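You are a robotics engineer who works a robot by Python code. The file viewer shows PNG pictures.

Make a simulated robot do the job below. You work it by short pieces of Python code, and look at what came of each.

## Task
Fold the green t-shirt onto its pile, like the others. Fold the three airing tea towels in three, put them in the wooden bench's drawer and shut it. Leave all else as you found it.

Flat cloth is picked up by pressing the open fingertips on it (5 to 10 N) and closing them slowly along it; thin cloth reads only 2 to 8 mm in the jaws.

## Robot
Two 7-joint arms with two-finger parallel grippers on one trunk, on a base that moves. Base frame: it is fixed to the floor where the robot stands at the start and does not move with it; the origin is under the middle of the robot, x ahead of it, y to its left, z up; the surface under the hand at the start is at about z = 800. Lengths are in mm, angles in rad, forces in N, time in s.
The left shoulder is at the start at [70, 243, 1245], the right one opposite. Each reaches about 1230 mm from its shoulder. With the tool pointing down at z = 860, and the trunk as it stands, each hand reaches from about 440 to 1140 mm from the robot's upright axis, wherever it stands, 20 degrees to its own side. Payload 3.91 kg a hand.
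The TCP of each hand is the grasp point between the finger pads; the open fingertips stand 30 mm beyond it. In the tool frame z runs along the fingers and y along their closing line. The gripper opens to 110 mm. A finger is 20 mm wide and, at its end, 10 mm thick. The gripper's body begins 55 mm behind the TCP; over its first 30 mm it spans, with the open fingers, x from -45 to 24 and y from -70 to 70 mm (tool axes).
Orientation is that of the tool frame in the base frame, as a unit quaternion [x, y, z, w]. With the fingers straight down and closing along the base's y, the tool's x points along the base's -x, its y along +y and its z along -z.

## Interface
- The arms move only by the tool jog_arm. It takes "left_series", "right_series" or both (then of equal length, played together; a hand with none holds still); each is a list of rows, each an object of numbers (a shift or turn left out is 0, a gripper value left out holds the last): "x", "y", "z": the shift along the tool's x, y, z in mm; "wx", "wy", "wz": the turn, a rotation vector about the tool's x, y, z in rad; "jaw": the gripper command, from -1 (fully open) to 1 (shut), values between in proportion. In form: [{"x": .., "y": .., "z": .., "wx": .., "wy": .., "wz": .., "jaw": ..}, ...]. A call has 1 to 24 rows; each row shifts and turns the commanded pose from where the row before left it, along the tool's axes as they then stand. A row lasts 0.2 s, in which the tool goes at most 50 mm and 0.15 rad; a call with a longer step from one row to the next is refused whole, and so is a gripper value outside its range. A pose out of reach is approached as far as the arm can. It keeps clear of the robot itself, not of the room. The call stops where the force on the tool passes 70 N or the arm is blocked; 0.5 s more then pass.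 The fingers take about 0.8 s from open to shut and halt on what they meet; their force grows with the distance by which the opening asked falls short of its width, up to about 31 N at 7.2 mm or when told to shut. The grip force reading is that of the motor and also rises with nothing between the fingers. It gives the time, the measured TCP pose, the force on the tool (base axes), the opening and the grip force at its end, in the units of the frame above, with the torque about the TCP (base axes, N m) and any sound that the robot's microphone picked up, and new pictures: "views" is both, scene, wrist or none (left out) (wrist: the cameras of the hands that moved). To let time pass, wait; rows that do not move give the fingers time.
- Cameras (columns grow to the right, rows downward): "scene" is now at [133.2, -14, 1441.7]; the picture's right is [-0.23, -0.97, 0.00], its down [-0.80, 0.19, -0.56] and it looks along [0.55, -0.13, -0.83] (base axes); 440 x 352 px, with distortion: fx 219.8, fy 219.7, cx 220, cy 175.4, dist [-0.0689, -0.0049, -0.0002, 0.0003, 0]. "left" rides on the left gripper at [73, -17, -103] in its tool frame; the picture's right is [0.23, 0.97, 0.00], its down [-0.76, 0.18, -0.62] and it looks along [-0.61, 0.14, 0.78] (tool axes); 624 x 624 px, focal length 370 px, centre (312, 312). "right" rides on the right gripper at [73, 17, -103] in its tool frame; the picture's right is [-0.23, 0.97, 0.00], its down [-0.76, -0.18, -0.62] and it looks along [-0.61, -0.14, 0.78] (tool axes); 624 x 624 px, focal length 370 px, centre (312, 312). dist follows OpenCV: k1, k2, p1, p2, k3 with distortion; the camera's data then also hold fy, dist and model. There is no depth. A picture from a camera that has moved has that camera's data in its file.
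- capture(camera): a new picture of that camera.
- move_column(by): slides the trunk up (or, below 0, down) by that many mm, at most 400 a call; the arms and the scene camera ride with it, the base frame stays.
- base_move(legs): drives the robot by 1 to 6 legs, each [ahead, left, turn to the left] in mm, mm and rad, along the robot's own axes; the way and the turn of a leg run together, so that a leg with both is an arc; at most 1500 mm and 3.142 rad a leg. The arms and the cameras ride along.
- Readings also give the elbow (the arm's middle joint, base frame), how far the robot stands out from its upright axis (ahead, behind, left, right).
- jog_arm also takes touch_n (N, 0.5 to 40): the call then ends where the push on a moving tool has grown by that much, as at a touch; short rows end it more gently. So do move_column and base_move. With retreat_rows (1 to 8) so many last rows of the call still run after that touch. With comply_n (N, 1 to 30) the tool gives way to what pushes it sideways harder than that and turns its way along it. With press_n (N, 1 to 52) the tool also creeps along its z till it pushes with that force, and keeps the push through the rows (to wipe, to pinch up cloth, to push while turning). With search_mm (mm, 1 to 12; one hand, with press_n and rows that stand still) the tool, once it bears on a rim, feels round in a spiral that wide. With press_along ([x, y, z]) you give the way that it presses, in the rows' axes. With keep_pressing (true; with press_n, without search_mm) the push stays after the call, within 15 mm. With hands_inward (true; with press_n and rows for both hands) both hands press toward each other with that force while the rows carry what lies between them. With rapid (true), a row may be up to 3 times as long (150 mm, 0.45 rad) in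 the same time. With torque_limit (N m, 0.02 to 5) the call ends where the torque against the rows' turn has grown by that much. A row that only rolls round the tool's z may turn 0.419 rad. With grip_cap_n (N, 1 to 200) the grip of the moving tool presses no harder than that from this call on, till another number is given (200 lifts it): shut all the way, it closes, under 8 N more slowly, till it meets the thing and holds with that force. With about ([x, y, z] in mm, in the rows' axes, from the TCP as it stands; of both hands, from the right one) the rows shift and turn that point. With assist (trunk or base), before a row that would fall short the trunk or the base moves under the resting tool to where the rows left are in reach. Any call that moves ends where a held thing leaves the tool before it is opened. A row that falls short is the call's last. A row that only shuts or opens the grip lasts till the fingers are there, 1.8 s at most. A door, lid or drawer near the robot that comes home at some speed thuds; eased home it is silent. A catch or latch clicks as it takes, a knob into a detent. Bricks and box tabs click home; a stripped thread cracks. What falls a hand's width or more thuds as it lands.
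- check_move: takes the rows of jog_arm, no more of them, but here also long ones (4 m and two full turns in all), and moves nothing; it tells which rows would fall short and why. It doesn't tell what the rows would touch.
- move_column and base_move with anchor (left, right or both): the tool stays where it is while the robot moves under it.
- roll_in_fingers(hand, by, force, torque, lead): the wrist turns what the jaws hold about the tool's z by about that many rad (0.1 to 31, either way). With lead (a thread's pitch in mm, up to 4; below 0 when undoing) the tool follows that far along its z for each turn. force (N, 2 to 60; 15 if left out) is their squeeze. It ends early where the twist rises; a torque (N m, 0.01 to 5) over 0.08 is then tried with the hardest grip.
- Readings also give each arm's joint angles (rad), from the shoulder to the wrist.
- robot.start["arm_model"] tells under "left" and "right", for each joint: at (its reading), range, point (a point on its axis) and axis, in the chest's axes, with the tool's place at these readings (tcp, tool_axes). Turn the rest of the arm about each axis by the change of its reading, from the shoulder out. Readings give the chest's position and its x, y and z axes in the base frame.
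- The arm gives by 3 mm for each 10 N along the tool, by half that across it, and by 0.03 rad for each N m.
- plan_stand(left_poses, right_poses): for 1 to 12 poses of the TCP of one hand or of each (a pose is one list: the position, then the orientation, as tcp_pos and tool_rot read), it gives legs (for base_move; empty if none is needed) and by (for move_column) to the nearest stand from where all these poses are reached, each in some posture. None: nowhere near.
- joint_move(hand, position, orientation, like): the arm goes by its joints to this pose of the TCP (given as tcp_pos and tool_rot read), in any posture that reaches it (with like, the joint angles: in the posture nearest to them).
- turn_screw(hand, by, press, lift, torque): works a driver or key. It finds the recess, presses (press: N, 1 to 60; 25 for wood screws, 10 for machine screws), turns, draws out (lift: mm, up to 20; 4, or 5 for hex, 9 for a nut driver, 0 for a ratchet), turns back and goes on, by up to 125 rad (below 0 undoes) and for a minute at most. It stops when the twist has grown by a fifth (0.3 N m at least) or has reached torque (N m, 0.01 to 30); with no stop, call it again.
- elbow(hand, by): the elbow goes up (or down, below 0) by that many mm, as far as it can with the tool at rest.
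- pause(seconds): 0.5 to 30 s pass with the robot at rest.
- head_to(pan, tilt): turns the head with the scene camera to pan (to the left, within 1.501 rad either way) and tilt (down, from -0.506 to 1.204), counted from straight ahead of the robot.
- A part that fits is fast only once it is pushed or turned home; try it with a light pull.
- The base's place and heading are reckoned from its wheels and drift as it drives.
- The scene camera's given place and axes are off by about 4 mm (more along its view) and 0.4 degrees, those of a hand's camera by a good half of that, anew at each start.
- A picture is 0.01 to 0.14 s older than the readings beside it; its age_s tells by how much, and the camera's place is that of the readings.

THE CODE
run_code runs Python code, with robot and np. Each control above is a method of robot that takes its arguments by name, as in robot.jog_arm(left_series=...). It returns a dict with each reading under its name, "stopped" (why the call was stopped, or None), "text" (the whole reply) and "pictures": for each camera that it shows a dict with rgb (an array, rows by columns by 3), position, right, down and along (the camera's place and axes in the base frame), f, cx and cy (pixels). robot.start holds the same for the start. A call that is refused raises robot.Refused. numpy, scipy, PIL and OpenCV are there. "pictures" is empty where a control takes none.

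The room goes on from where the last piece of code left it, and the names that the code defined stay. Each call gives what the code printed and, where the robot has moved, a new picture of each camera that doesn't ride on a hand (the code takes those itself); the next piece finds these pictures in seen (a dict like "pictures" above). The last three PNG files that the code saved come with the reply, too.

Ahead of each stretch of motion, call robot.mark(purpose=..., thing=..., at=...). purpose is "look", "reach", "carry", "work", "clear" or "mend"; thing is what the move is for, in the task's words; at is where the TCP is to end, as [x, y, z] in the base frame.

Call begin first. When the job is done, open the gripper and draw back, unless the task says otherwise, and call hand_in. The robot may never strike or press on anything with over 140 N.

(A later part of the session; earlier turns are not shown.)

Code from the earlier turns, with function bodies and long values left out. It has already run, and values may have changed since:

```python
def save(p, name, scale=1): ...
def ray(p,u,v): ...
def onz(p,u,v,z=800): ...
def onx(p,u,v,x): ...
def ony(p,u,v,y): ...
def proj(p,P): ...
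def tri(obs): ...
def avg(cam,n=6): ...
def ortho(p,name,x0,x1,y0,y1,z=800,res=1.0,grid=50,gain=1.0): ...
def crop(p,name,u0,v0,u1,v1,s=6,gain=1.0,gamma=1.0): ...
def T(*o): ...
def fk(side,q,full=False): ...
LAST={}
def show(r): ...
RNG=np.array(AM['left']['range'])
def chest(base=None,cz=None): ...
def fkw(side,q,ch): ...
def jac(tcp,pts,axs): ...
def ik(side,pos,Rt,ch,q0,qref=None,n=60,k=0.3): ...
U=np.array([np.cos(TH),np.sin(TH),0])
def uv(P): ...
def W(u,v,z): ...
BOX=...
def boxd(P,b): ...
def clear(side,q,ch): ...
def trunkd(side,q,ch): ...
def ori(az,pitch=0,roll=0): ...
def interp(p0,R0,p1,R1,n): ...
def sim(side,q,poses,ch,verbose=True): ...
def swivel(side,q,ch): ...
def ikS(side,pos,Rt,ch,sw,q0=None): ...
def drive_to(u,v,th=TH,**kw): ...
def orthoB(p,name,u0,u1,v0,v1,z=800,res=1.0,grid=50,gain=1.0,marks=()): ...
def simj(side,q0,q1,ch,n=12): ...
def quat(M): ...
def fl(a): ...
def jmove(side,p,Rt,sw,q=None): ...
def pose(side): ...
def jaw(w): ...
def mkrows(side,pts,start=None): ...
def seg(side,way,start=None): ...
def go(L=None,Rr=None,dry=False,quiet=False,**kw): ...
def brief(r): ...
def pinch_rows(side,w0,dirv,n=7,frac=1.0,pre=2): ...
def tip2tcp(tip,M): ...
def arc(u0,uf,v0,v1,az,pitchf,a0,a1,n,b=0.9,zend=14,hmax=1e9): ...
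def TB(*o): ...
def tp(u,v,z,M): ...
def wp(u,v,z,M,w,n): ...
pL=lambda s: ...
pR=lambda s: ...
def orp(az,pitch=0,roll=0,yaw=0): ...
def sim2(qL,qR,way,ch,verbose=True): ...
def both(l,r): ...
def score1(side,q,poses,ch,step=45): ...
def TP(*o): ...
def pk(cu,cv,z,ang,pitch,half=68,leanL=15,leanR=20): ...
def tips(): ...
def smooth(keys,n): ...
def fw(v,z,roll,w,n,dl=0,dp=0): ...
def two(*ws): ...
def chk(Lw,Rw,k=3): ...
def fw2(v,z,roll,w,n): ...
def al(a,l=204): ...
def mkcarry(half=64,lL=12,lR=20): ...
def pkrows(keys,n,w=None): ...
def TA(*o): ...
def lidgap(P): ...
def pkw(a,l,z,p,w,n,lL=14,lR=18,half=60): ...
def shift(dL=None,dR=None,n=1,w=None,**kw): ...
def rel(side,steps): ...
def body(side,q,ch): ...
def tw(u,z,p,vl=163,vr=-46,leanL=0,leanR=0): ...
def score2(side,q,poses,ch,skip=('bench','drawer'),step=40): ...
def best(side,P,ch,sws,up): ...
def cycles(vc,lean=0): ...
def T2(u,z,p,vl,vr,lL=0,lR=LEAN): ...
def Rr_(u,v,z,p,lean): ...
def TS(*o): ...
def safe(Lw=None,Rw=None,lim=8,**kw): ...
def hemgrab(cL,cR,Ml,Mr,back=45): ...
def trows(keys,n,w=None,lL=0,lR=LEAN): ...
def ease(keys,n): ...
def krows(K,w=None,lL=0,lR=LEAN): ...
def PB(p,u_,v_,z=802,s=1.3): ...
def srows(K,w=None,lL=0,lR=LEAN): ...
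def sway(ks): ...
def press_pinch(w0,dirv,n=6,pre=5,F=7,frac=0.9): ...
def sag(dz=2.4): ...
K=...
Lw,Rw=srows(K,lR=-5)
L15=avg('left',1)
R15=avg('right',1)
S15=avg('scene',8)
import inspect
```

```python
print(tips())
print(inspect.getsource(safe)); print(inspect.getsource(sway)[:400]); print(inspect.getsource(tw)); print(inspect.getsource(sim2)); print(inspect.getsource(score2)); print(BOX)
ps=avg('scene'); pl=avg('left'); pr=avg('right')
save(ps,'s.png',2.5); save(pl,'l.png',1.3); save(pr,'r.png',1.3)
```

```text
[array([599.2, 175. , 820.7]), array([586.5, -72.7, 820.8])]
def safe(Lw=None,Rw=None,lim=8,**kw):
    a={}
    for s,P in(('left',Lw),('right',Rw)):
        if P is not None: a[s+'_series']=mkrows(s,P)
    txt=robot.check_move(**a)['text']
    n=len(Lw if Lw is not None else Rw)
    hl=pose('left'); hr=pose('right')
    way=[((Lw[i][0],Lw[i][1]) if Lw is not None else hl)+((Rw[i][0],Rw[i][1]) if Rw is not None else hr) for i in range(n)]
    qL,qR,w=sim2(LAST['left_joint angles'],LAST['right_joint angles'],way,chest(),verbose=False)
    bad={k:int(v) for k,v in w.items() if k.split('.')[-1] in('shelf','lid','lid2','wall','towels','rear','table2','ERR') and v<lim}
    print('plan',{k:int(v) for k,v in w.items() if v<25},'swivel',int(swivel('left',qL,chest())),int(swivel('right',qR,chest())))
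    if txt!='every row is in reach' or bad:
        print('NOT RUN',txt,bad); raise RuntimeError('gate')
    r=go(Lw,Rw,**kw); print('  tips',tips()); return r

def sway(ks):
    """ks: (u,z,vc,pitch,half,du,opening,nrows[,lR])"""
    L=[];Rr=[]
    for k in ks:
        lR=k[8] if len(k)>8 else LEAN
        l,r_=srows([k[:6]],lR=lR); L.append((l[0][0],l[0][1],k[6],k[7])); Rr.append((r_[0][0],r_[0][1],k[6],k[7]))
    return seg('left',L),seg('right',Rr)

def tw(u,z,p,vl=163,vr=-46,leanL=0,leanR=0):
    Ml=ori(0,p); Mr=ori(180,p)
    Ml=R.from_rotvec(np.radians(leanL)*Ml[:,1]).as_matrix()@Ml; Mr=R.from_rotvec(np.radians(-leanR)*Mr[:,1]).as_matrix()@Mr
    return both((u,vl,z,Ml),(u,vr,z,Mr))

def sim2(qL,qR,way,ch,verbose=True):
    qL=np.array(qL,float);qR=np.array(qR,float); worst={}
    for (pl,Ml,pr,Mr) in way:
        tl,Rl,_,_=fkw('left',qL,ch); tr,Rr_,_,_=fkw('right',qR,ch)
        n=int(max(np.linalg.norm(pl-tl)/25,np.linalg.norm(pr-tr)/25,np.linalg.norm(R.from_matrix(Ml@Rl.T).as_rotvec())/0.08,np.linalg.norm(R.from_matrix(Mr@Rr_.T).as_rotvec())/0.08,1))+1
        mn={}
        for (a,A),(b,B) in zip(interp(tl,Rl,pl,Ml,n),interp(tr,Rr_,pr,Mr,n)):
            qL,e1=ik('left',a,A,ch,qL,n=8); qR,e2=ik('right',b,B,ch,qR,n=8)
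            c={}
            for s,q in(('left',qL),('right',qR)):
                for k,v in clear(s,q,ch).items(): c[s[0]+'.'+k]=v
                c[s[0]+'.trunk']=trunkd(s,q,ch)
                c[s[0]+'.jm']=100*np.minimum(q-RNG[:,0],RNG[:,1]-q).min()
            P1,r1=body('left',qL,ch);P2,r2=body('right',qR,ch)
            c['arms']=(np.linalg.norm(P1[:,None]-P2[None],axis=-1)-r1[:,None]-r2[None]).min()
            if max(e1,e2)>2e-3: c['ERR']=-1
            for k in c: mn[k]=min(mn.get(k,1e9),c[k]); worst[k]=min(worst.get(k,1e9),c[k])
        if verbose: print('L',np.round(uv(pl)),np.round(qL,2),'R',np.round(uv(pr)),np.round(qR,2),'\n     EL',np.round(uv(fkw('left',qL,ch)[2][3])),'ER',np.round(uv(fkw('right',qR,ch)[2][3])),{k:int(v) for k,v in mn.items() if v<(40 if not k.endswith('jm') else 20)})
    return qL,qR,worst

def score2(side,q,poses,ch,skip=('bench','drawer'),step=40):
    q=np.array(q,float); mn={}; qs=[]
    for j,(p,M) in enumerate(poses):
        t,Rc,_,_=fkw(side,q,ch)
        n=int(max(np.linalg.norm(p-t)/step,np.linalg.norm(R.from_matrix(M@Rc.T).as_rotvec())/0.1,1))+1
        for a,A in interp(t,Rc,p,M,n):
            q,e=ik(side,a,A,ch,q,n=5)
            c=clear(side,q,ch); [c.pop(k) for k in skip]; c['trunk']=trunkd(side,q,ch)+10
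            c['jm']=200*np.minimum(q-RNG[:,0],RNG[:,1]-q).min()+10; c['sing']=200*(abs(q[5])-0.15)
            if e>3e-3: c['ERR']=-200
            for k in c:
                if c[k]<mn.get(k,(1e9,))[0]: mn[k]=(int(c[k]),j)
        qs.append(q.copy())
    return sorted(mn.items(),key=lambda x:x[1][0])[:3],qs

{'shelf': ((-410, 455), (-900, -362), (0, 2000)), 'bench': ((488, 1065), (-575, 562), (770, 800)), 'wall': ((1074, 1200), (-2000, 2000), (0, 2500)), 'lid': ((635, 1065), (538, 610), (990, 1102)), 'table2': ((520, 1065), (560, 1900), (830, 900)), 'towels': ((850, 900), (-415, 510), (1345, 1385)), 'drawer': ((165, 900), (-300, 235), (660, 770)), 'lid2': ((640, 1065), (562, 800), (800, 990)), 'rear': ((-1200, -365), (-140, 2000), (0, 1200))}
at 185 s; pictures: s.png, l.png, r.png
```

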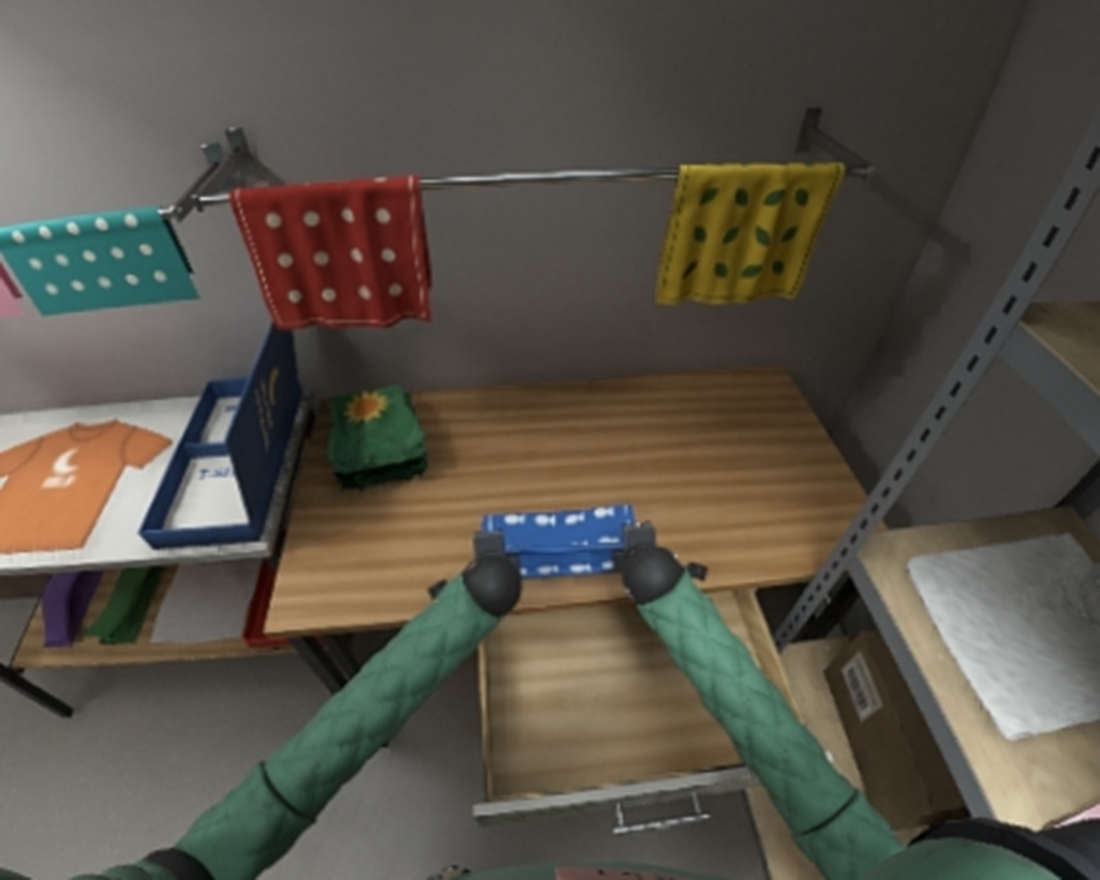

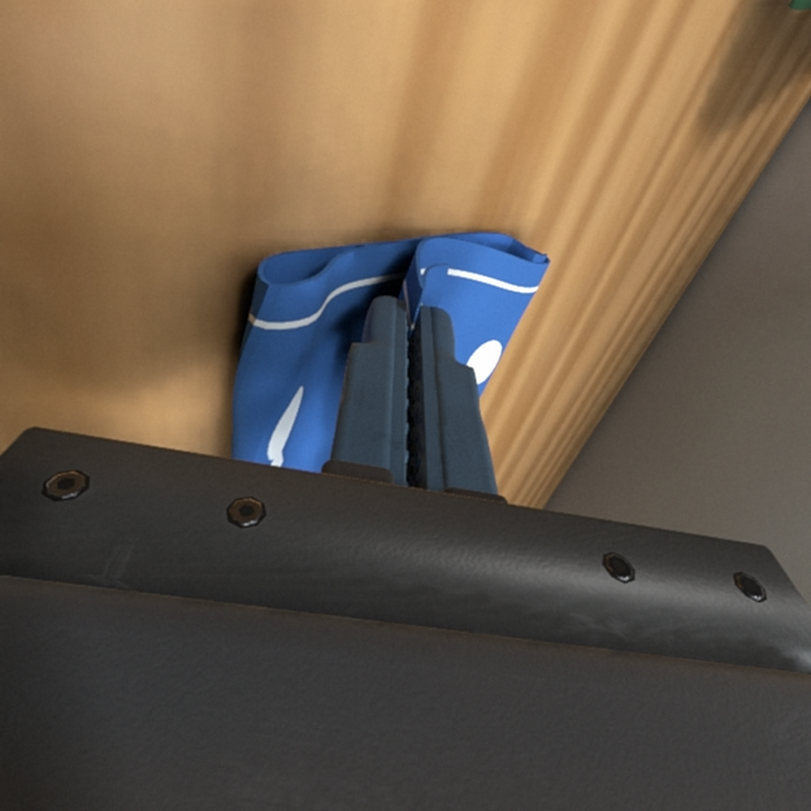

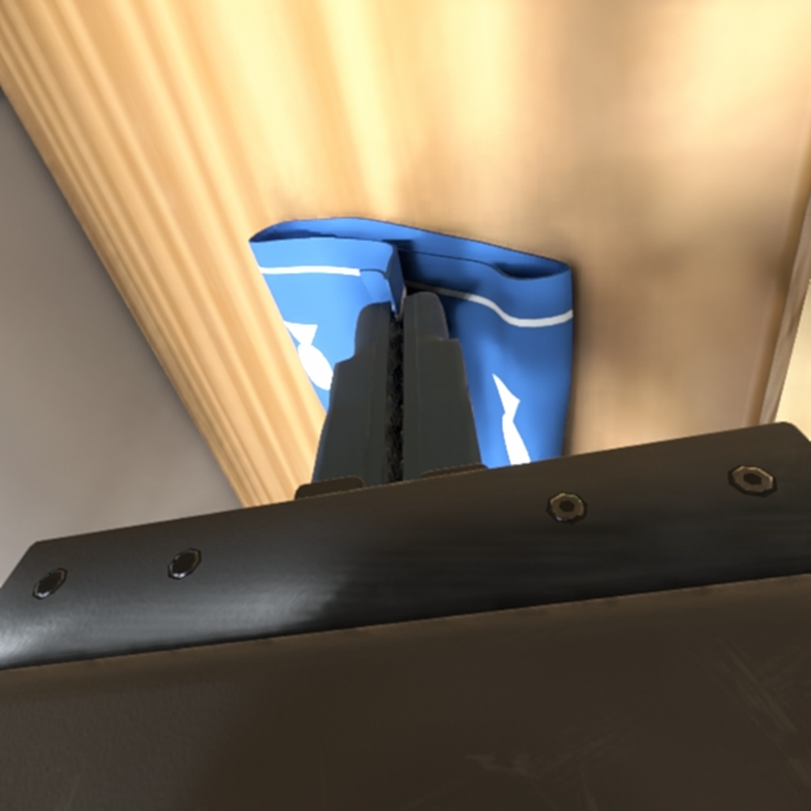

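```python
def way_of(K,lL=0,lR=0):
    Lw,Rw=srows(K,lL=lL,lR=lR); return [(l[0],l[1],r[0],r[1]) for l,r in zip(Lw,Rw)]
for lR in(0,-5):
    K=[(586,827,51,36,124,6),(560,828,51,18,122,6),(552,845,51,5,110,6),(552,804,51,5,110,6),(572,804,51,5,110,6),(560,960,51,18,110,3),(440,900,51,25,110,0),(440,835,51,20,110,0),(330,720,51,15,110,0),(320,705,51,15,110,0)]
    qL,qR,w=sim2(LAST['left_joint angles'],LAST['right_joint angles'],way_of(K,0,lR),chest())
    print()
print(RNG, LAST['trunk travel left (down, up)'])
```

```text
L [574. 175. 851.] [ 0.18  0.33 -0.75  1.88 -0.1  -1.35 -0.71] R [562. -73. 851.] [-0.02  0.37 -0.38  1.96  0.07 -1.22 -1.11] 
     EL [119. 538. 945.] ER [  -9. -276.  941.] {'l.bench': 4, 'l.drawer': 34, 'r.shelf': 30, 'r.bench': 5, 'r.drawer': 35}
L [557. 173. 857.] [ 0.22  0.29 -0.7   1.87  0.15 -1.62 -0.8 ] R [545. -71. 857.] [ 0.06  0.36 -0.38  1.94  0.23 -1.56 -1.14] 
     EL [142. 517. 946.] ER [  31. -273.  942.] {'l.bench': 14, 'r.shelf': 30, 'r.bench': 14}
L [555. 161. 875.] [ 0.28  0.23 -0.65  1.82  0.3  -1.82 -0.82] R [543. -59. 875.] [ 0.14  0.32 -0.38  1.9   0.33 -1.82 -1.14] 
     EL [172. 485. 948.] ER [  76. -255.  943.] {'l.bench': 28, 'l.jm': 18, 'r.shelf': 39, 'r.bench': 28, 'r.jm': 18}
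L [555. 161. 834.] [ 0.26  0.23 -0.67  1.76  0.29 -1.75 -0.83] R [543. -59. 834.] [ 0.12  0.32 -0.39  1.84  0.31 -1.74 -1.15] 
     EL [162. 486. 945.] ER [  66. -253.  941.] {'l.bench': 2, 'l.drawer': 32, 'r.bench': 2, 'r.drawer': 32}
L [575. 161. 834.] [ 0.29  0.22 -0.66  1.72  0.3  -1.74 -0.85] R [563. -59. 834.] [ 0.16  0.31 -0.4   1.8   0.32 -1.74 -1.16] 
     EL [176. 481. 949.] ER [  83. -248.  943.] {'l.bench': 2, 'l.drawer': 32, 'r.bench': 2, 'r.drawer': 32}
L [554. 161. 989.] [ 0.32  0.26 -0.67  2.03  0.2  -1.88 -0.78] R [548. -59. 989.] [ 0.17  0.35 -0.36  2.11  0.29 -1.83 -1.11] 
     EL [191. 499. 958.] ER [  86. -269.  950.] {'l.bench': 23, 'l.jm': 13, 'r.shelf': 37, 'r.bench': 23, 'r.jm': 17}
L [427. 161. 927.] [ 0.1   0.35 -0.81  2.2  -0.03 -1.72 -0.67] R [427. -59. 927.] [-0.14  0.43 -0.38  2.28  0.13 -1.58 -1.05] 
     EL [ 75. 551. 940.] ER [ -71. -303.  953.] {'l.jm': 15, 'r.shelf': 3}
L [430. 161. 863.] [ 0.07  0.35 -0.8   2.08  0.03 -1.65 -0.67] R [430. -59. 863.] [-0.15  0.42 -0.39  2.16  0.16 -1.53 -1.07] 
     EL [ 64. 550. 938.] ER [ -73. -296.  950.] {'r.shelf': 5}
L [322. 161. 749.] [-0.09  0.38 -0.87  2.   -0.04 -1.49 -0.6 ] R [322. -59. 749.] [-0.35  0.44 -0.43  2.08  0.09 -1.35 -1.03] 
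     EL [-22. 569. 940.] ER [-171. -304.  973.] {'l.drawer': -6, 'r.shelf': 3, 'r.drawer': -6}
L [312. 161. 734.] [-0.11  0.39 -0.88  1.98 -0.06 -1.46 -0.59] R [312. -59. 734.] [-0.36  0.44 -0.43  2.07  0.08 -1.32 -1.03] 
     EL [-30. 570. 941.] ER [-179. -303.  975.] {'l.drawer': -6, 'r.shelf': 3, 'r.drawer': -6}

L [574. 175. 851.] [ 0.18  0.33 -0.75  1.88 -0.1  -1.35 -0.71] R [562. -70. 851.] [-0.02  0.33 -0.39  1.95 -0.05 -1.27 -1.08] 
     EL [119. 538. 945.] ER [  -8. -257.  934.] {'l.bench': 6, 'l.drawer': 36, 'r.bench': 7, 'r.drawer': 37}
L [557. 173. 857.] [ 0.22  0.29 -0.7   1.87  0.15 -1.62 -0.8 ] R [545. -68. 856.] [ 0.06  0.32 -0.38  1.94  0.12 -1.61 -1.15] 
     EL [142. 517. 946.] ER [  31. -251.  935.] {'l.bench': 14, 'r.bench': 14}
L [555. 161. 875.] [ 0.28  0.23 -0.65  1.82  0.3  -1.82 -0.82] R [543. -56. 875.] [ 0.14  0.28 -0.38  1.9   0.2  -1.87 -1.18] 
     EL [172. 485. 948.] ER [  76. -231.  936.] {'l.bench': 28, 'l.jm': 18, 'r.bench': 28, 'r.jm': 14}
L [555. 161. 834.] [ 0.26  0.23 -0.67  1.76  0.29 -1.75 -0.83] R [543. -56. 834.] [ 0.12  0.28 -0.39  1.84  0.19 -1.79 -1.18] 
     EL [162. 486. 945.] ER [  65. -230.  934.] {'l.bench': 2, 'l.drawer': 32, 'r.bench': 2, 'r.drawer': 32, 'r.jm': 18}
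L [575. 161. 834.] [ 0.29  0.22 -0.66  1.72  0.3  -1.74 -0.85] R [563. -56. 834.] [ 0.15  0.27 -0.39  1.8   0.19 -1.78 -1.19] 
     EL [176. 481. 949.] ER [  83. -225.  936.] {'l.bench': 2, 'l.drawer': 32, 'r.bench': 2, 'r.drawer': 32}
L [554. 161. 989.] [ 0.32  0.26 -0.67  2.03  0.2  -1.88 -0.78] R [548. -56. 988.] [ 0.16  0.3  -0.36  2.11  0.16 -1.88 -1.15] 
     EL [191. 499. 958.] ER [  88. -244.  942.] {'l.bench': 23, 'l.jm': 13, 'r.bench': 23, 'r.jm': 12}
L [427. 161. 927.] [ 0.1   0.35 -0.81  2.2  -0.03 -1.72 -0.67] R [427. -56. 927.] [-0.14  0.38 -0.4   2.27  0.02 -1.63 -1.07] 
     EL [ 75. 551. 940.] ER [ -69. -280.  944.] {'l.jm': 15, 'r.shelf': 26, 'r.jm': 16}
L [430. 161. 863.] [ 0.07  0.35 -0.8   2.08  0.03 -1.65 -0.67] R [430. -56. 863.] [-0.15  0.37 -0.41  2.16  0.04 -1.59 -1.08] 
     EL [ 64. 550. 938.] ER [ -73. -274.  942.] {'r.shelf': 28}
L [322. 161. 749.] [-0.09  0.38 -0.87  2.   -0.04 -1.49 -0.6 ] R [322. -56. 749.] [-0.34  0.4  -0.44  2.08 -0.02 -1.41 -1.02] 
     EL [-22. 569. 940.] ER [-171. -284.  965.] {'l.drawer': -6, 'r.shelf': 22, 'r.drawer': -6}
L [312. 161. 734.] [-0.11  0.39 -0.88  1.98 -0.06 -1.46 -0.59] R [312. -56. 734.] [-0.36  0.4  -0.44  2.06 -0.03 -1.38 -1.02] 
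     EL [-30. 570. 941.] ER [-180. -284.  967.] {'l.drawer': -6, 'r.shelf': 22, 'r.drawer': -6}

[[-1.15  2.97]
 [-0.4   2.57]
 [-2.57  2.57]
 [ 0.03  2.51]
 [-2.86  2.86]
 [-2.01  2.01]
 [-3.    3.  ]] [-896.0, 44.0]
at 185 s; pictures: none, as the robot has not moved
```

```python
robot.mark(purpose='clear',thing='blue tea towel',at=[float(x) for x in W(552,160,875)])
Lw,Rw=sway([(586,826,51,36,124,6,20,2,-5),(560,826,51,16,123,6,26,3,-5),(550,848,51,6,114,6,52,3,-5)])
r=safe(Lw,Rw)
pl=avg('left'); pr=avg('right'); ps=avg('scene')
save(pl,'l.png',1.3); save(pr,'r.png',1.3); orthoB(ps,'o.png',450,750,-160,260,z=808,res=0.5)
```

```text
plan {'l.bench': 4, 'l.jm': 19, 'r.bench': 4, 'r.jm': 15} swivel 24 21
t 187.5 stopped None
  left [554.  165.7 877.7] F [-0.1 -0.2  0.2] open 52.5 gf 0.0 E [170. 494. 947.] q [ 0.27  0.24 -0.66  1.84  0.29 -1.81 -0.83]
  right [541.  -60.7 876.5] F [ 0.2 -0.1  0.5] open 51.8 gf 0.0 E [  71. -236.  937.] q [ 0.13  0.29 -0.38  1.92  0.2  -1.84 -1.17]
   {"left joints allow a turn about the tool's z of": [3.142, -1.396], "right joints allow a turn about the tool's z of": [1.396, -2.443], 'stops so far': 1}
  tips [array([557.1, 165.7, 847.9]), array([544.3, -63.4, 846.8])]
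at 188 s; pictures: scene, l.png, r.png, o.png
```

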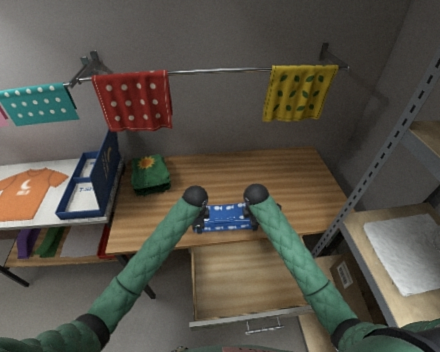

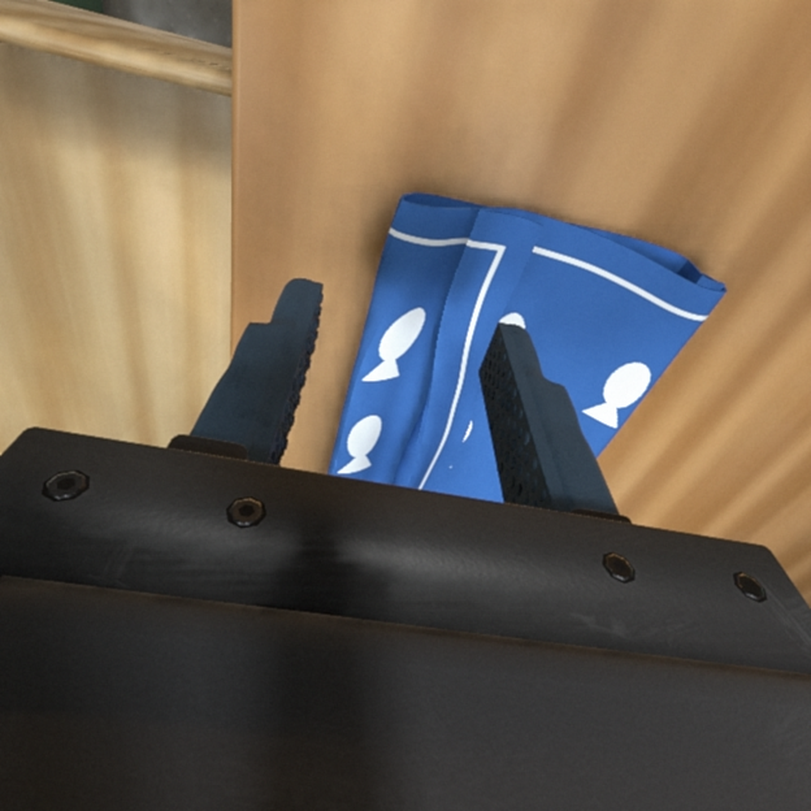

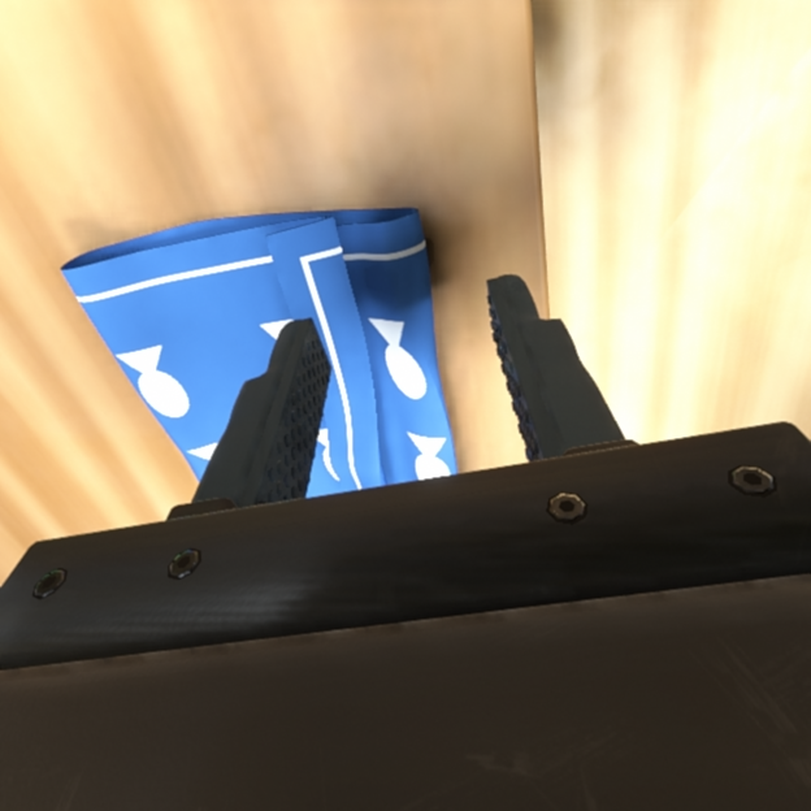

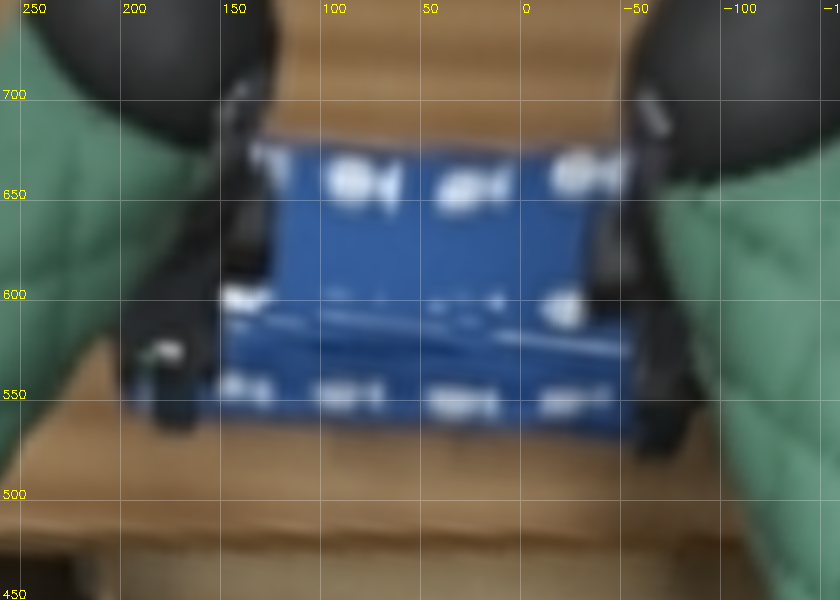

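```python
pl0,pr0=pl,pr
crop(pl,'l.png',270,120,570,390,s=4,gain=1.3); crop(pr,'r.png',30,130,370,390,s=4,gain=1.0)
for nm,p,pts in(('L',pl,[(403,196),(480,207),(540,221),(533,247),(503,249),(468,242),(725,286),(333,470),(395,480),(420,487)]),('R',pr,[(418,209),(333,217),(267,229),(272,261),(303,260),(342,252),(62,268),(455,470),(383,482),(358,488)])):
    for q in pts: print(nm,q,[tuple(PB(p,*q,z=z)) for z in(805,812,820)])
```

```text
L (403, 196) [(np.float64(554.7), np.float64(192.2)), (np.float64(553.6), np.float64(194.1)), (np.float64(552.3), np.float64(196.2))]
L (480, 207) [(np.float64(582.5), np.float64(193.9)), (np.float64(580.2), np.float64(195.7)), (np.float64(577.7), np.float64(197.7))]
L (540, 221) [(np.float64(606.1), np.float64(193.4)), (np.float64(602.9), np.float64(195.2)), (np.float64(599.3), np.float64(197.3))]
L (533, 247) [(np.float64(607.3), np.float64(183.7)), (np.float64(604.1), np.float64(185.9)), (np.float64(600.4), np.float64(188.4))]
L (503, 249) [(np.float64(596.1), np.float64(180.9)), (np.float64(593.3), np.float64(183.2)), (np.float64(590.2), np.float64(185.8))]
L (468, 242) [(np.float64(582.0), np.float64(181.0)), (np.float64(579.8), np.float64(183.3)), (np.float64(577.3), np.float64(185.9))]
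L (725, 286) [(np.float64(696.0), np.float64(183.2)), (np.float64(689.1), np.float64(185.4)), (np.float64(681.3), np.float64(187.9))]
L (333, 470) [(np.float64(548.4), np.float64(53.0)), (np.float64(547.6), np.float64(60.4)), (np.float64(546.6), np.float64(69.0))]
L (395, 480) [(np.float64(582.2), np.float64(48.9)), (np.float64(580.0), np.float64(56.6)), (np.float64(577.4), np.float64(65.3))]
L (420, 487) [(np.float64(597.2), np.float64(44.8)), (np.float64(594.3), np.float64(52.7)), (np.float64(591.1), np.float64(61.6))]
R (418, 209) [(np.float64(538.9), np.float64(-88.6)), (np.float64(537.9), np.float64(-89.9)), (np.float64(536.7), np.float64(-91.5))]
R (333, 217) [(np.float64(570.0), np.float64(-92.0)), (np.float64(567.8), np.float64(-93.2)), (np.float64(565.2), np.float64(-94.6))]
R (267, 229) [(np.float64(596.4), np.float64(-92.8)), (np.float64(593.1), np.float64(-94.0)), (np.float64(589.3), np.float64(-95.4))]
R (272, 261) [(np.float64(599.1), np.float64(-81.0)), (np.float64(595.7), np.float64(-82.6)), (np.float64(591.8), np.float64(-84.6))]
R (303, 260) [(np.float64(586.7), np.float64(-79.0)), (np.float64(583.7), np.float64(-80.8)), (np.float64(580.4), np.float64(-82.8))]
R (342, 252) [(np.float64(570.5), np.float64(-79.1)), (np.float64(568.3), np.float64(-80.9)), (np.float64(565.7), np.float64(-82.9))]
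R (62, 268) [(np.float64(690.4), np.float64(-95.0)), (np.float64(683.4), np.float64(-96.1)), (np.float64(675.4), np.float64(-97.4))]
R (455, 470) [(np.float64(546.5), np.float64(34.8)), (np.float64(545.1), np.float64(28.5)), (np.float64(543.6), np.float64(21.4))]
R (383, 482) [(np.float64(584.7), np.float64(38.8)), (np.float64(581.9), np.float64(32.4)), (np.float64(578.6), np.float64(25.1))]
R (358, 488) [(np.float64(599.2), np.float64(41.6)), (np.float64(595.8), np.float64(35.1)), (np.float64(591.9), np.float64(27.7))]
at 188 s; pictures: l.png, r.png
```

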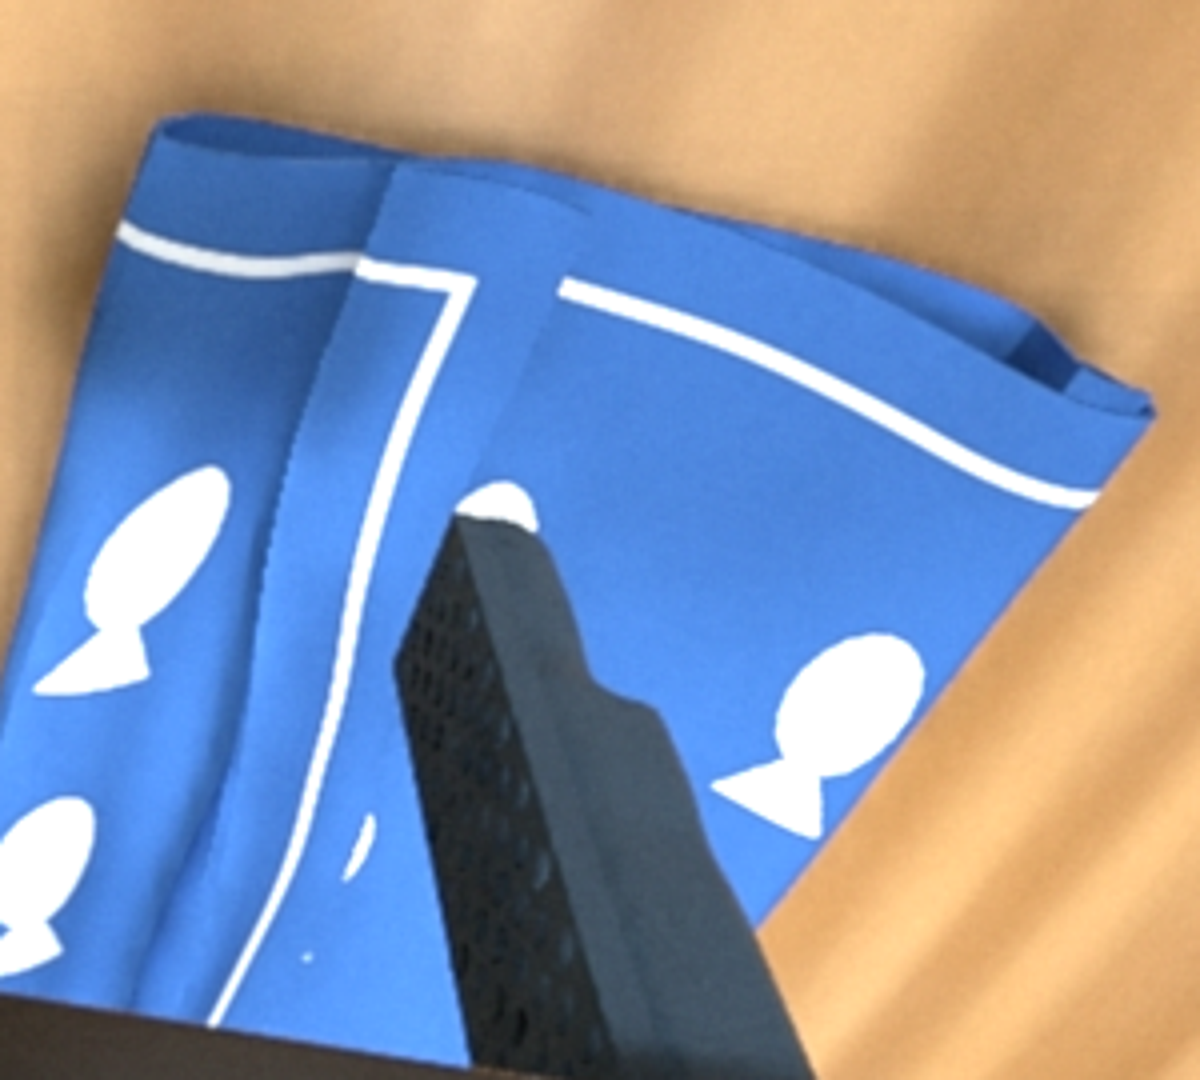

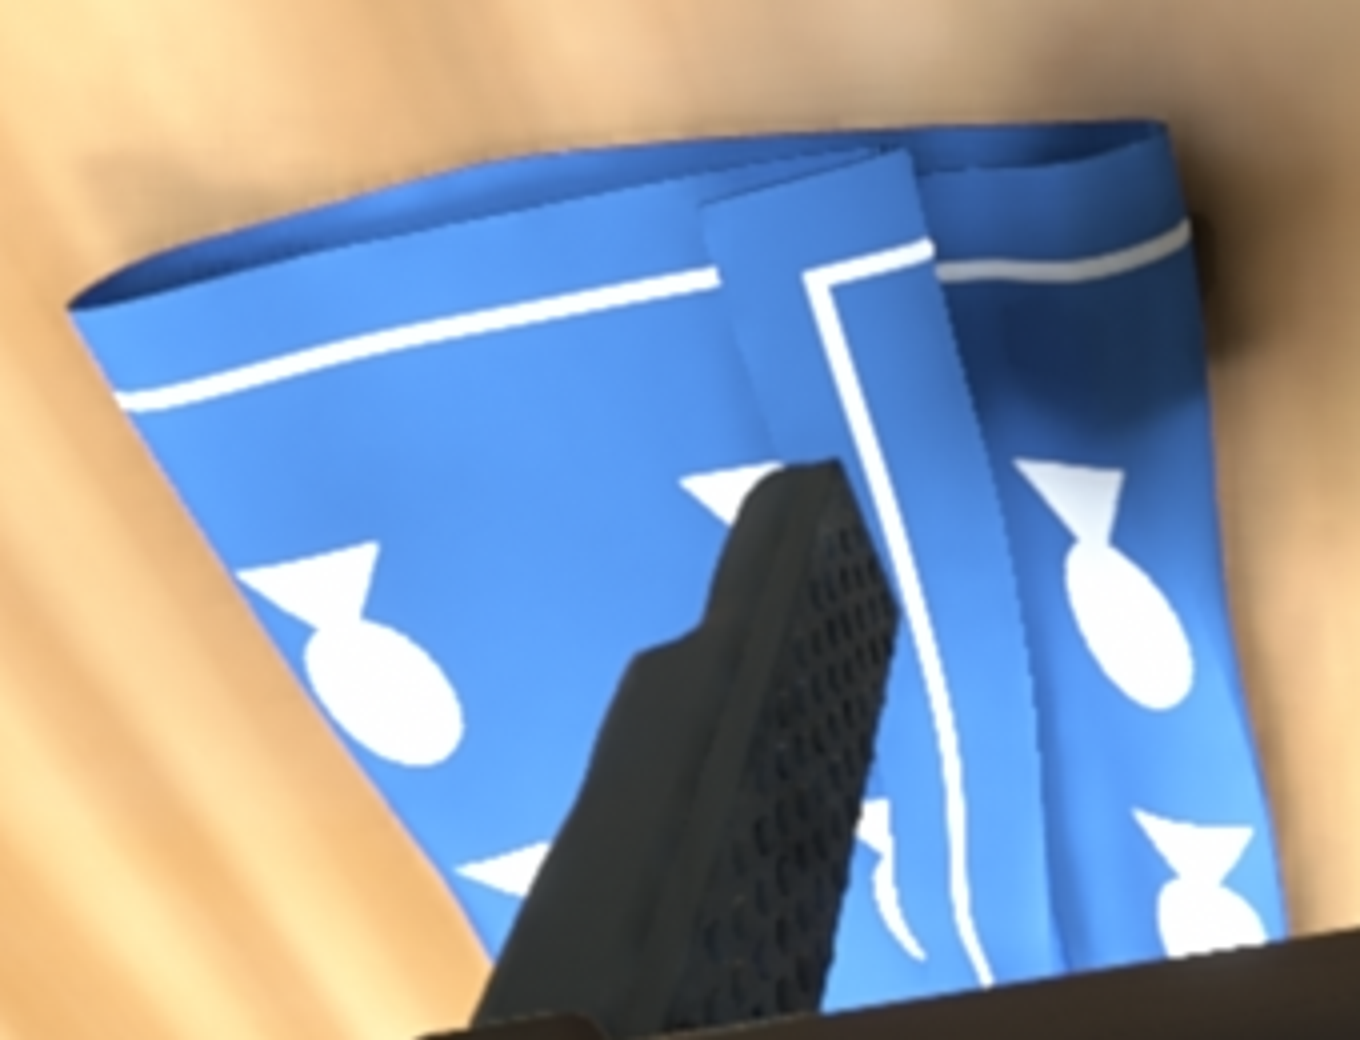

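```python
robot.mark(purpose='reach',thing='blue tea towel',at=[float(x) for x in W(672,145,834)])
Lw,Rw=sway([(620,852,47,3,104,4,46,2,-5),(668,838,47,0,99,3,44,3,-5)])
r=safe(Lw,Rw)
pl=avg('left'); pr=avg('right')
save(pl,'l.png',1.3); save(pr,'r.png',1.3)
```

```text
plan {'l.jm': 18, 'r.jm': 12} swivel 24 20
t 189.3 stopped None
  left [670.2 146.  868.6] F [-0.1 -0.   0.3] open 43.5 gf 0.1 E [265. 440. 982.] q [ 0.46  0.14 -0.62  1.51  0.38 -1.8  -0.91]
  right [664.5 -49.4 868.1] F [ 0.3 -0.5  0.1] open 45.8 gf 0.0 E [ 194. -196.  965.] q [ 0.36  0.21 -0.39  1.59  0.24 -1.87 -1.23]
   {"left joints allow a turn about the tool's z of": [2.443, -1.396], "right joints allow a turn about the tool's z of": [1.571, -2.269], 'stops so far': 1}
  tips [array([670.2, 146.1, 838.6]), array([664.4, -51.9, 838.2])]
at 189 s; pictures: scene, l.png, r.png
```

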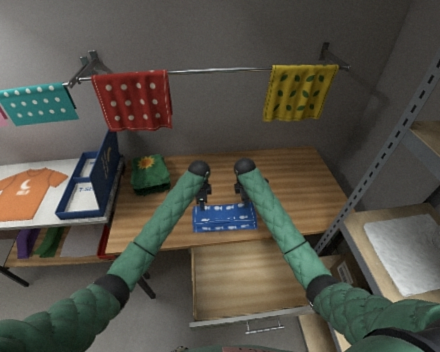

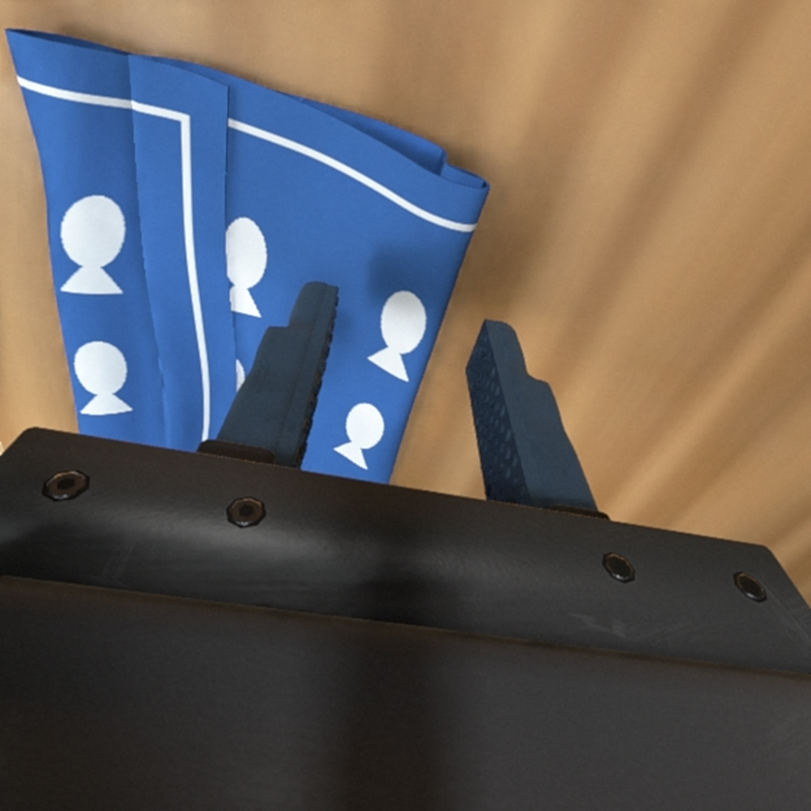

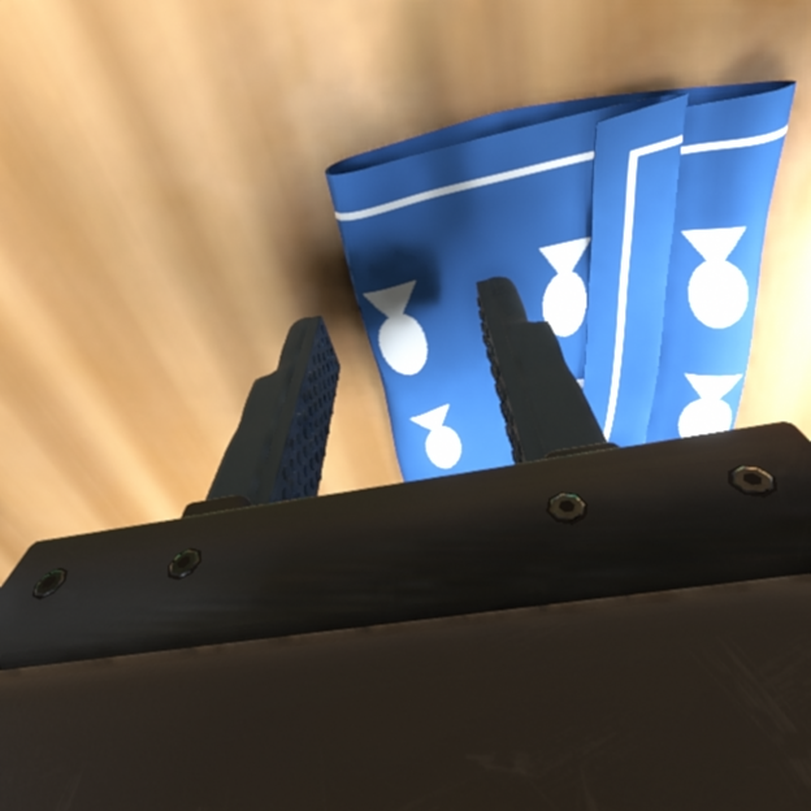

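```python
print('L far',TS((pl0,725,286,1.3),(pl,489,185,1.3)))
print('L near',TS((pl0,403,196,1.3),(pl,6,29,1.3)))
print('L inner hem',TS((pl0,686,260,1.3),(pl,443,150,1.3)))
print('L tail stripe',TS((pl0,503,248,1.3),(pl,187,117,1.3)))
print('L tail hem',TS((pl0,543,225,1.3),(pl,229,86,1.3)))
print('R far',TS((pr0,62,268,1.3),(pr,326,172,1.3)))
print('R near',TS((pr0,418,209,1.3),(pr,795,82,1.3)))
print('R tail stripe',TS((pr0,303,260,1.3),(pr,631,153,1.3)))
print('R tail hem',TS((pr0,267,229,1.3),(pr,596,123,1.3)))
for q in[(489,185),(470,240),(440,325),(412,405),(390,482)]: print('L',PB(pl,*q,z=812))
for q in[(326,172),(341,235),(362,315),(385,400),(403,480)]: print('R',PB(pr,*q,z=812))
```

```text
L far (array([686.8, 186.3, 814.4]), np.float64(0.4))
L near (array([553.2, 194.1, 813.7]), np.float64(1.4))
L inner hem (array([671.5, 190.7, 805.3]), np.float64(0.9))
L tail stripe (array([595.2, 182.2, 806.9]), np.float64(0.9))
L tail hem (array([607.2, 192.9, 806.5]), np.float64(0.7))
R far (array([678.2, -97.3, 817.2]), np.float64(0.8))
R near (array([538.8, -88.2, 805.4]), np.float64(1.2))
R tail stripe (array([585.6, -79.8, 807.6]), np.float64(0.4))
R tail hem (array([595.8, -91.8, 806.3]), np.float64(3.3))
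L [687.4 186. ]
L [686.9 168.4]
L [685.8 135.5]
L [684.6  96.2]
L [685.4  47.8]
R [679.3 -97. ]
R [680.5 -77.7]
R [681.6 -48.6]
R [682.8 -10.7]
R [685.9  33.7]
at 189 s; pictures: none, as the robot has not moved
```

```python
Lw,Rw=sway([(666.5,815,47,-2,99,2,46,2,-4),(666.5,808,47,-2,99,2,46,1,-3)])
r=safe(Lw,Rw)
press_pinch(46,-U,n=7,pre=5,F=7,frac=0.85); sag()
pl=avg('left'); pr=avg('right')
save(pl,'l.png',1.3); save(pr,'r.png',1.3)
```

```text
plan {'l.bench': 7, 'l.jm': 20, 'r.bench': 7, 'r.jm': 14} swivel 24 20
t 191.0 stopped None
  left [669.4 145.2 838.3] F [0.2 0.2 0.6] open 46.4 gf 0.0 E [259. 432. 979.] q [ 0.45  0.13 -0.62  1.45  0.38 -1.77 -0.93]
  right [666.  -50.7 837.7] F [ 0.1  0.  -0.1] open 45.8 gf 0.2 E [ 192. -192.  964.] q [ 0.36  0.2  -0.38  1.52  0.27 -1.82 -1.24]
   {"left joints allow a turn about the tool's z of": [2.443, -1.571], "right joints allow a turn about the tool's z of": [1.571, -2.094], 'stops so far': 1}
  tips [array([668.4, 145.2, 808.3]), array([665. , -52.3, 807.8])]
t 194.2 stopped None
  left [650.8 144.7 832.5] F [ 1.3 -2.9  5.6] open 8.0 gf 7.7 E [245. 436. 971.] q [ 0.42  0.14 -0.62  1.49  0.38 -1.77 -0.92]
  right [646.9 -50.1 833.2] F [1.9 2.7 7.7] open 9.6 gf 30.9 E [ 176. -197.  958.] q [ 0.33  0.21 -0.39  1.56  0.28 -1.83 -1.24]
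   {'left_mean force': [1.8, -1.95, 6.73], 'right_mean force': [2.3, 2.22, 6.94], "left joints allow a turn about the tool's z of": [2.443, -1.396], "right joints allow a turn about the tool's z of": [1.571, -2.269], 'stops so far': 1}
  tips [array([649.8, 144.4, 802.5]), array([645.8, -51.6, 803.3])]
at 194 s; pictures: scene, l.png, r.png
```

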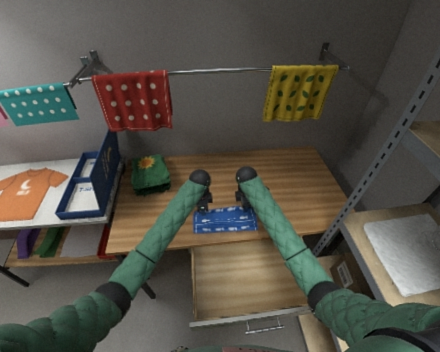

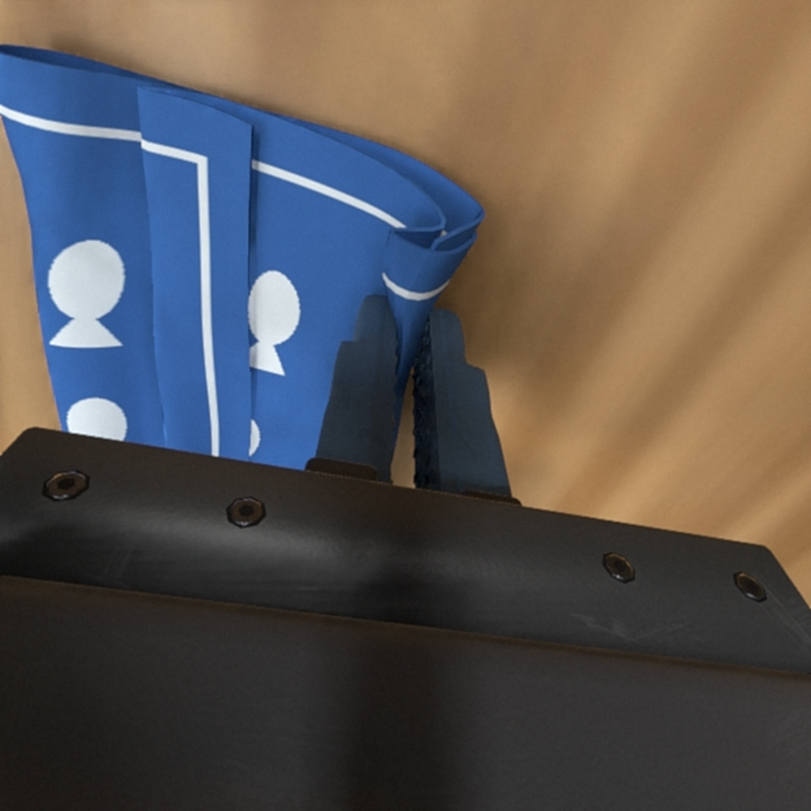

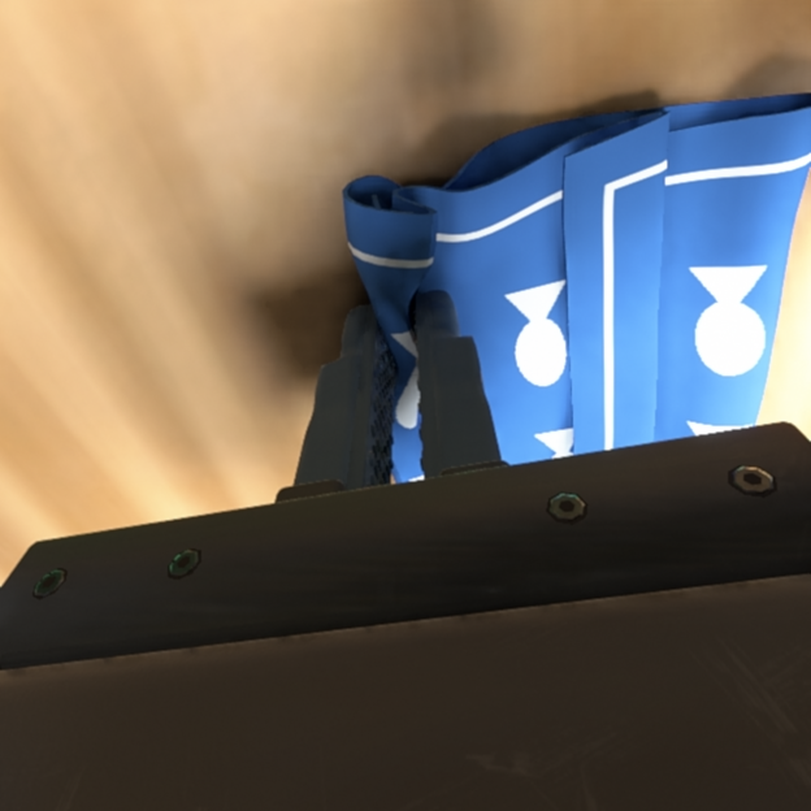

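```python
robot.mark(purpose='carry',thing='blue tea towel',at=[float(x) for x in W(375,130,730)])
K=ease([(648,801,46.5,-2,98,2),(640,845,46.5,3,98,2),(605,900,46,12,98,2),(545,930,44,19,98,1),(470,930,40,22,98,0),(380,895,37,20,98,0),(320,845,35,15,98,0)],16)
Lw=[];Rw=[]
for i,k in enumerate(K):
    l,r_=srows([k],lR=-3-4*min(1,i/8)); Lw+=l; Rw+=r_
r=safe(Lw,Rw)
pl=avg('left'); pr=avg('right'); ps=avg('scene')
save(pl,'l.png',1.3); save(pr,'r.png',1.3); crop(ps,'s.png',160,190,340,345,s=6)
```

```text
plan {'l.bench': 3, 'l.jm': 17, 'r.shelf': 0, 'r.bench': 3, 'r.jm': 15} swivel 14 23
NOT RUN every row is in reach {'r.shelf': 0}
Traceback (most recent call last):
  File "code115", line 6, in <module>
    r=safe(Lw,Rw)
  File "code93", line 21, in safe
    print('NOT RUN',txt,bad); raise RuntimeError('gate')
                              ^^^^^^^^^^^^^^^^^^^^^^^^^^
RuntimeError: gate
at 194 s; pictures: scene
```

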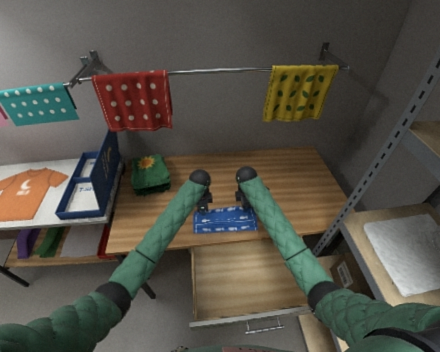

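```python
def carry_rows(keys,n,l0,l1,lL1=0):
    K=ease(keys,n); Lw=[];Rw=[]
    for i,k in enumerate(K):
        f=min(1,(i+1)/(0.7*n)); l,r_=srows([k],lL=lL1*f,lR=l0+(l1-l0)*f); Lw+=l; Rw+=r_
    return Lw,Rw
keys=[(648,801,46.5,-2,98,2),(640,845,46.5,3,98,2),(605,900,46,12,98,2),(545,930,45,19,98,1),(470,925,43,20,98,0),(385,885,41,15,98,0),(320,835,40,10,98,0)]
for l1,lL1 in((-7,0),(-10,0),(-12,0),(-12,5),(-12,-5)):
    Lw,Rw=carry_rows(keys,16,-3,l1,lL1)
    l2,r2=srows([(305,790,40,6,98,0),(345,740,40,2,98,0),(375,700,40,-2,98,0),(393,702,40,-2,98,0)],lL=lL1,lR=l1)
    qL,qR,w=sim2(LAST['left_joint angles'],LAST['right_joint angles'],[(l[0],l[1],r[0],r[1]) for l,r in zip(Lw+l2,Rw+r2)],chest(),verbose=False)
    print(l1,lL1,{k:int(v) for k,v in w.items() if v<60},np.round(qL,2),np.round(qR,2),np.round(uv(fkw('right',qR,chest())[2][3])))
```

```text
-7 0 {'l.bench': 3, 'l.drawer': -6, 'l.trunk': 47, 'l.jm': 15, 'r.shelf': 12, 'r.bench': 3, 'r.drawer': -6, 'r.jm': 15} [ 0.05  0.26 -0.77  1.8   0.25 -1.68 -0.73] [-0.11  0.34 -0.45  1.88  0.15 -1.72 -1.11] [ -56. -254.  934.]
-10 0 {'l.bench': 3, 'l.drawer': -6, 'l.trunk': 47, 'l.jm': 15, 'r.shelf': 9, 'r.bench': 3, 'r.drawer': -6, 'r.jm': 14} [ 0.05  0.26 -0.77  1.8   0.25 -1.68 -0.73] [-0.1   0.34 -0.48  1.88  0.11 -1.74 -1.09] [ -50. -255.  934.]
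-12 0 {'l.bench': 3, 'l.drawer': -6, 'l.trunk': 47, 'l.jm': 15, 'r.shelf': 8, 'r.bench': 3, 'r.drawer': -6, 'r.jm': 14, 'arms': 59} [ 0.05  0.26 -0.77  1.8   0.25 -1.68 -0.73] [-0.09  0.34 -0.5   1.87  0.08 -1.76 -1.07] [ -45. -256.  934.]
-12 5 {'l.bench': 3, 'l.drawer': -6, 'l.trunk': 45, 'l.jm': 8, 'r.shelf': 8, 'r.bench': 3, 'r.drawer': -6, 'r.jm': 14, 'arms': 40} [ 0.08  0.25 -0.81  1.78  0.2  -1.74 -0.7 ] [-0.09  0.34 -0.5   1.87  0.08 -1.76 -1.07] [ -45. -256.  934.]
-12 -5 {'l.bench': 3, 'l.drawer': -6, 'l.trunk': 48, 'l.jm': 21, 'r.shelf': 8, 'r.bench': 3, 'r.drawer': -6, 'r.jm': 14} [ 0.03  0.27 -0.73  1.82  0.3  -1.61 -0.76] [-0.09  0.34 -0.5   1.87  0.08 -1.76 -1.07] [ -45. -256.  934.]
at 194 s; pictures: none, as the robot has not moved
```

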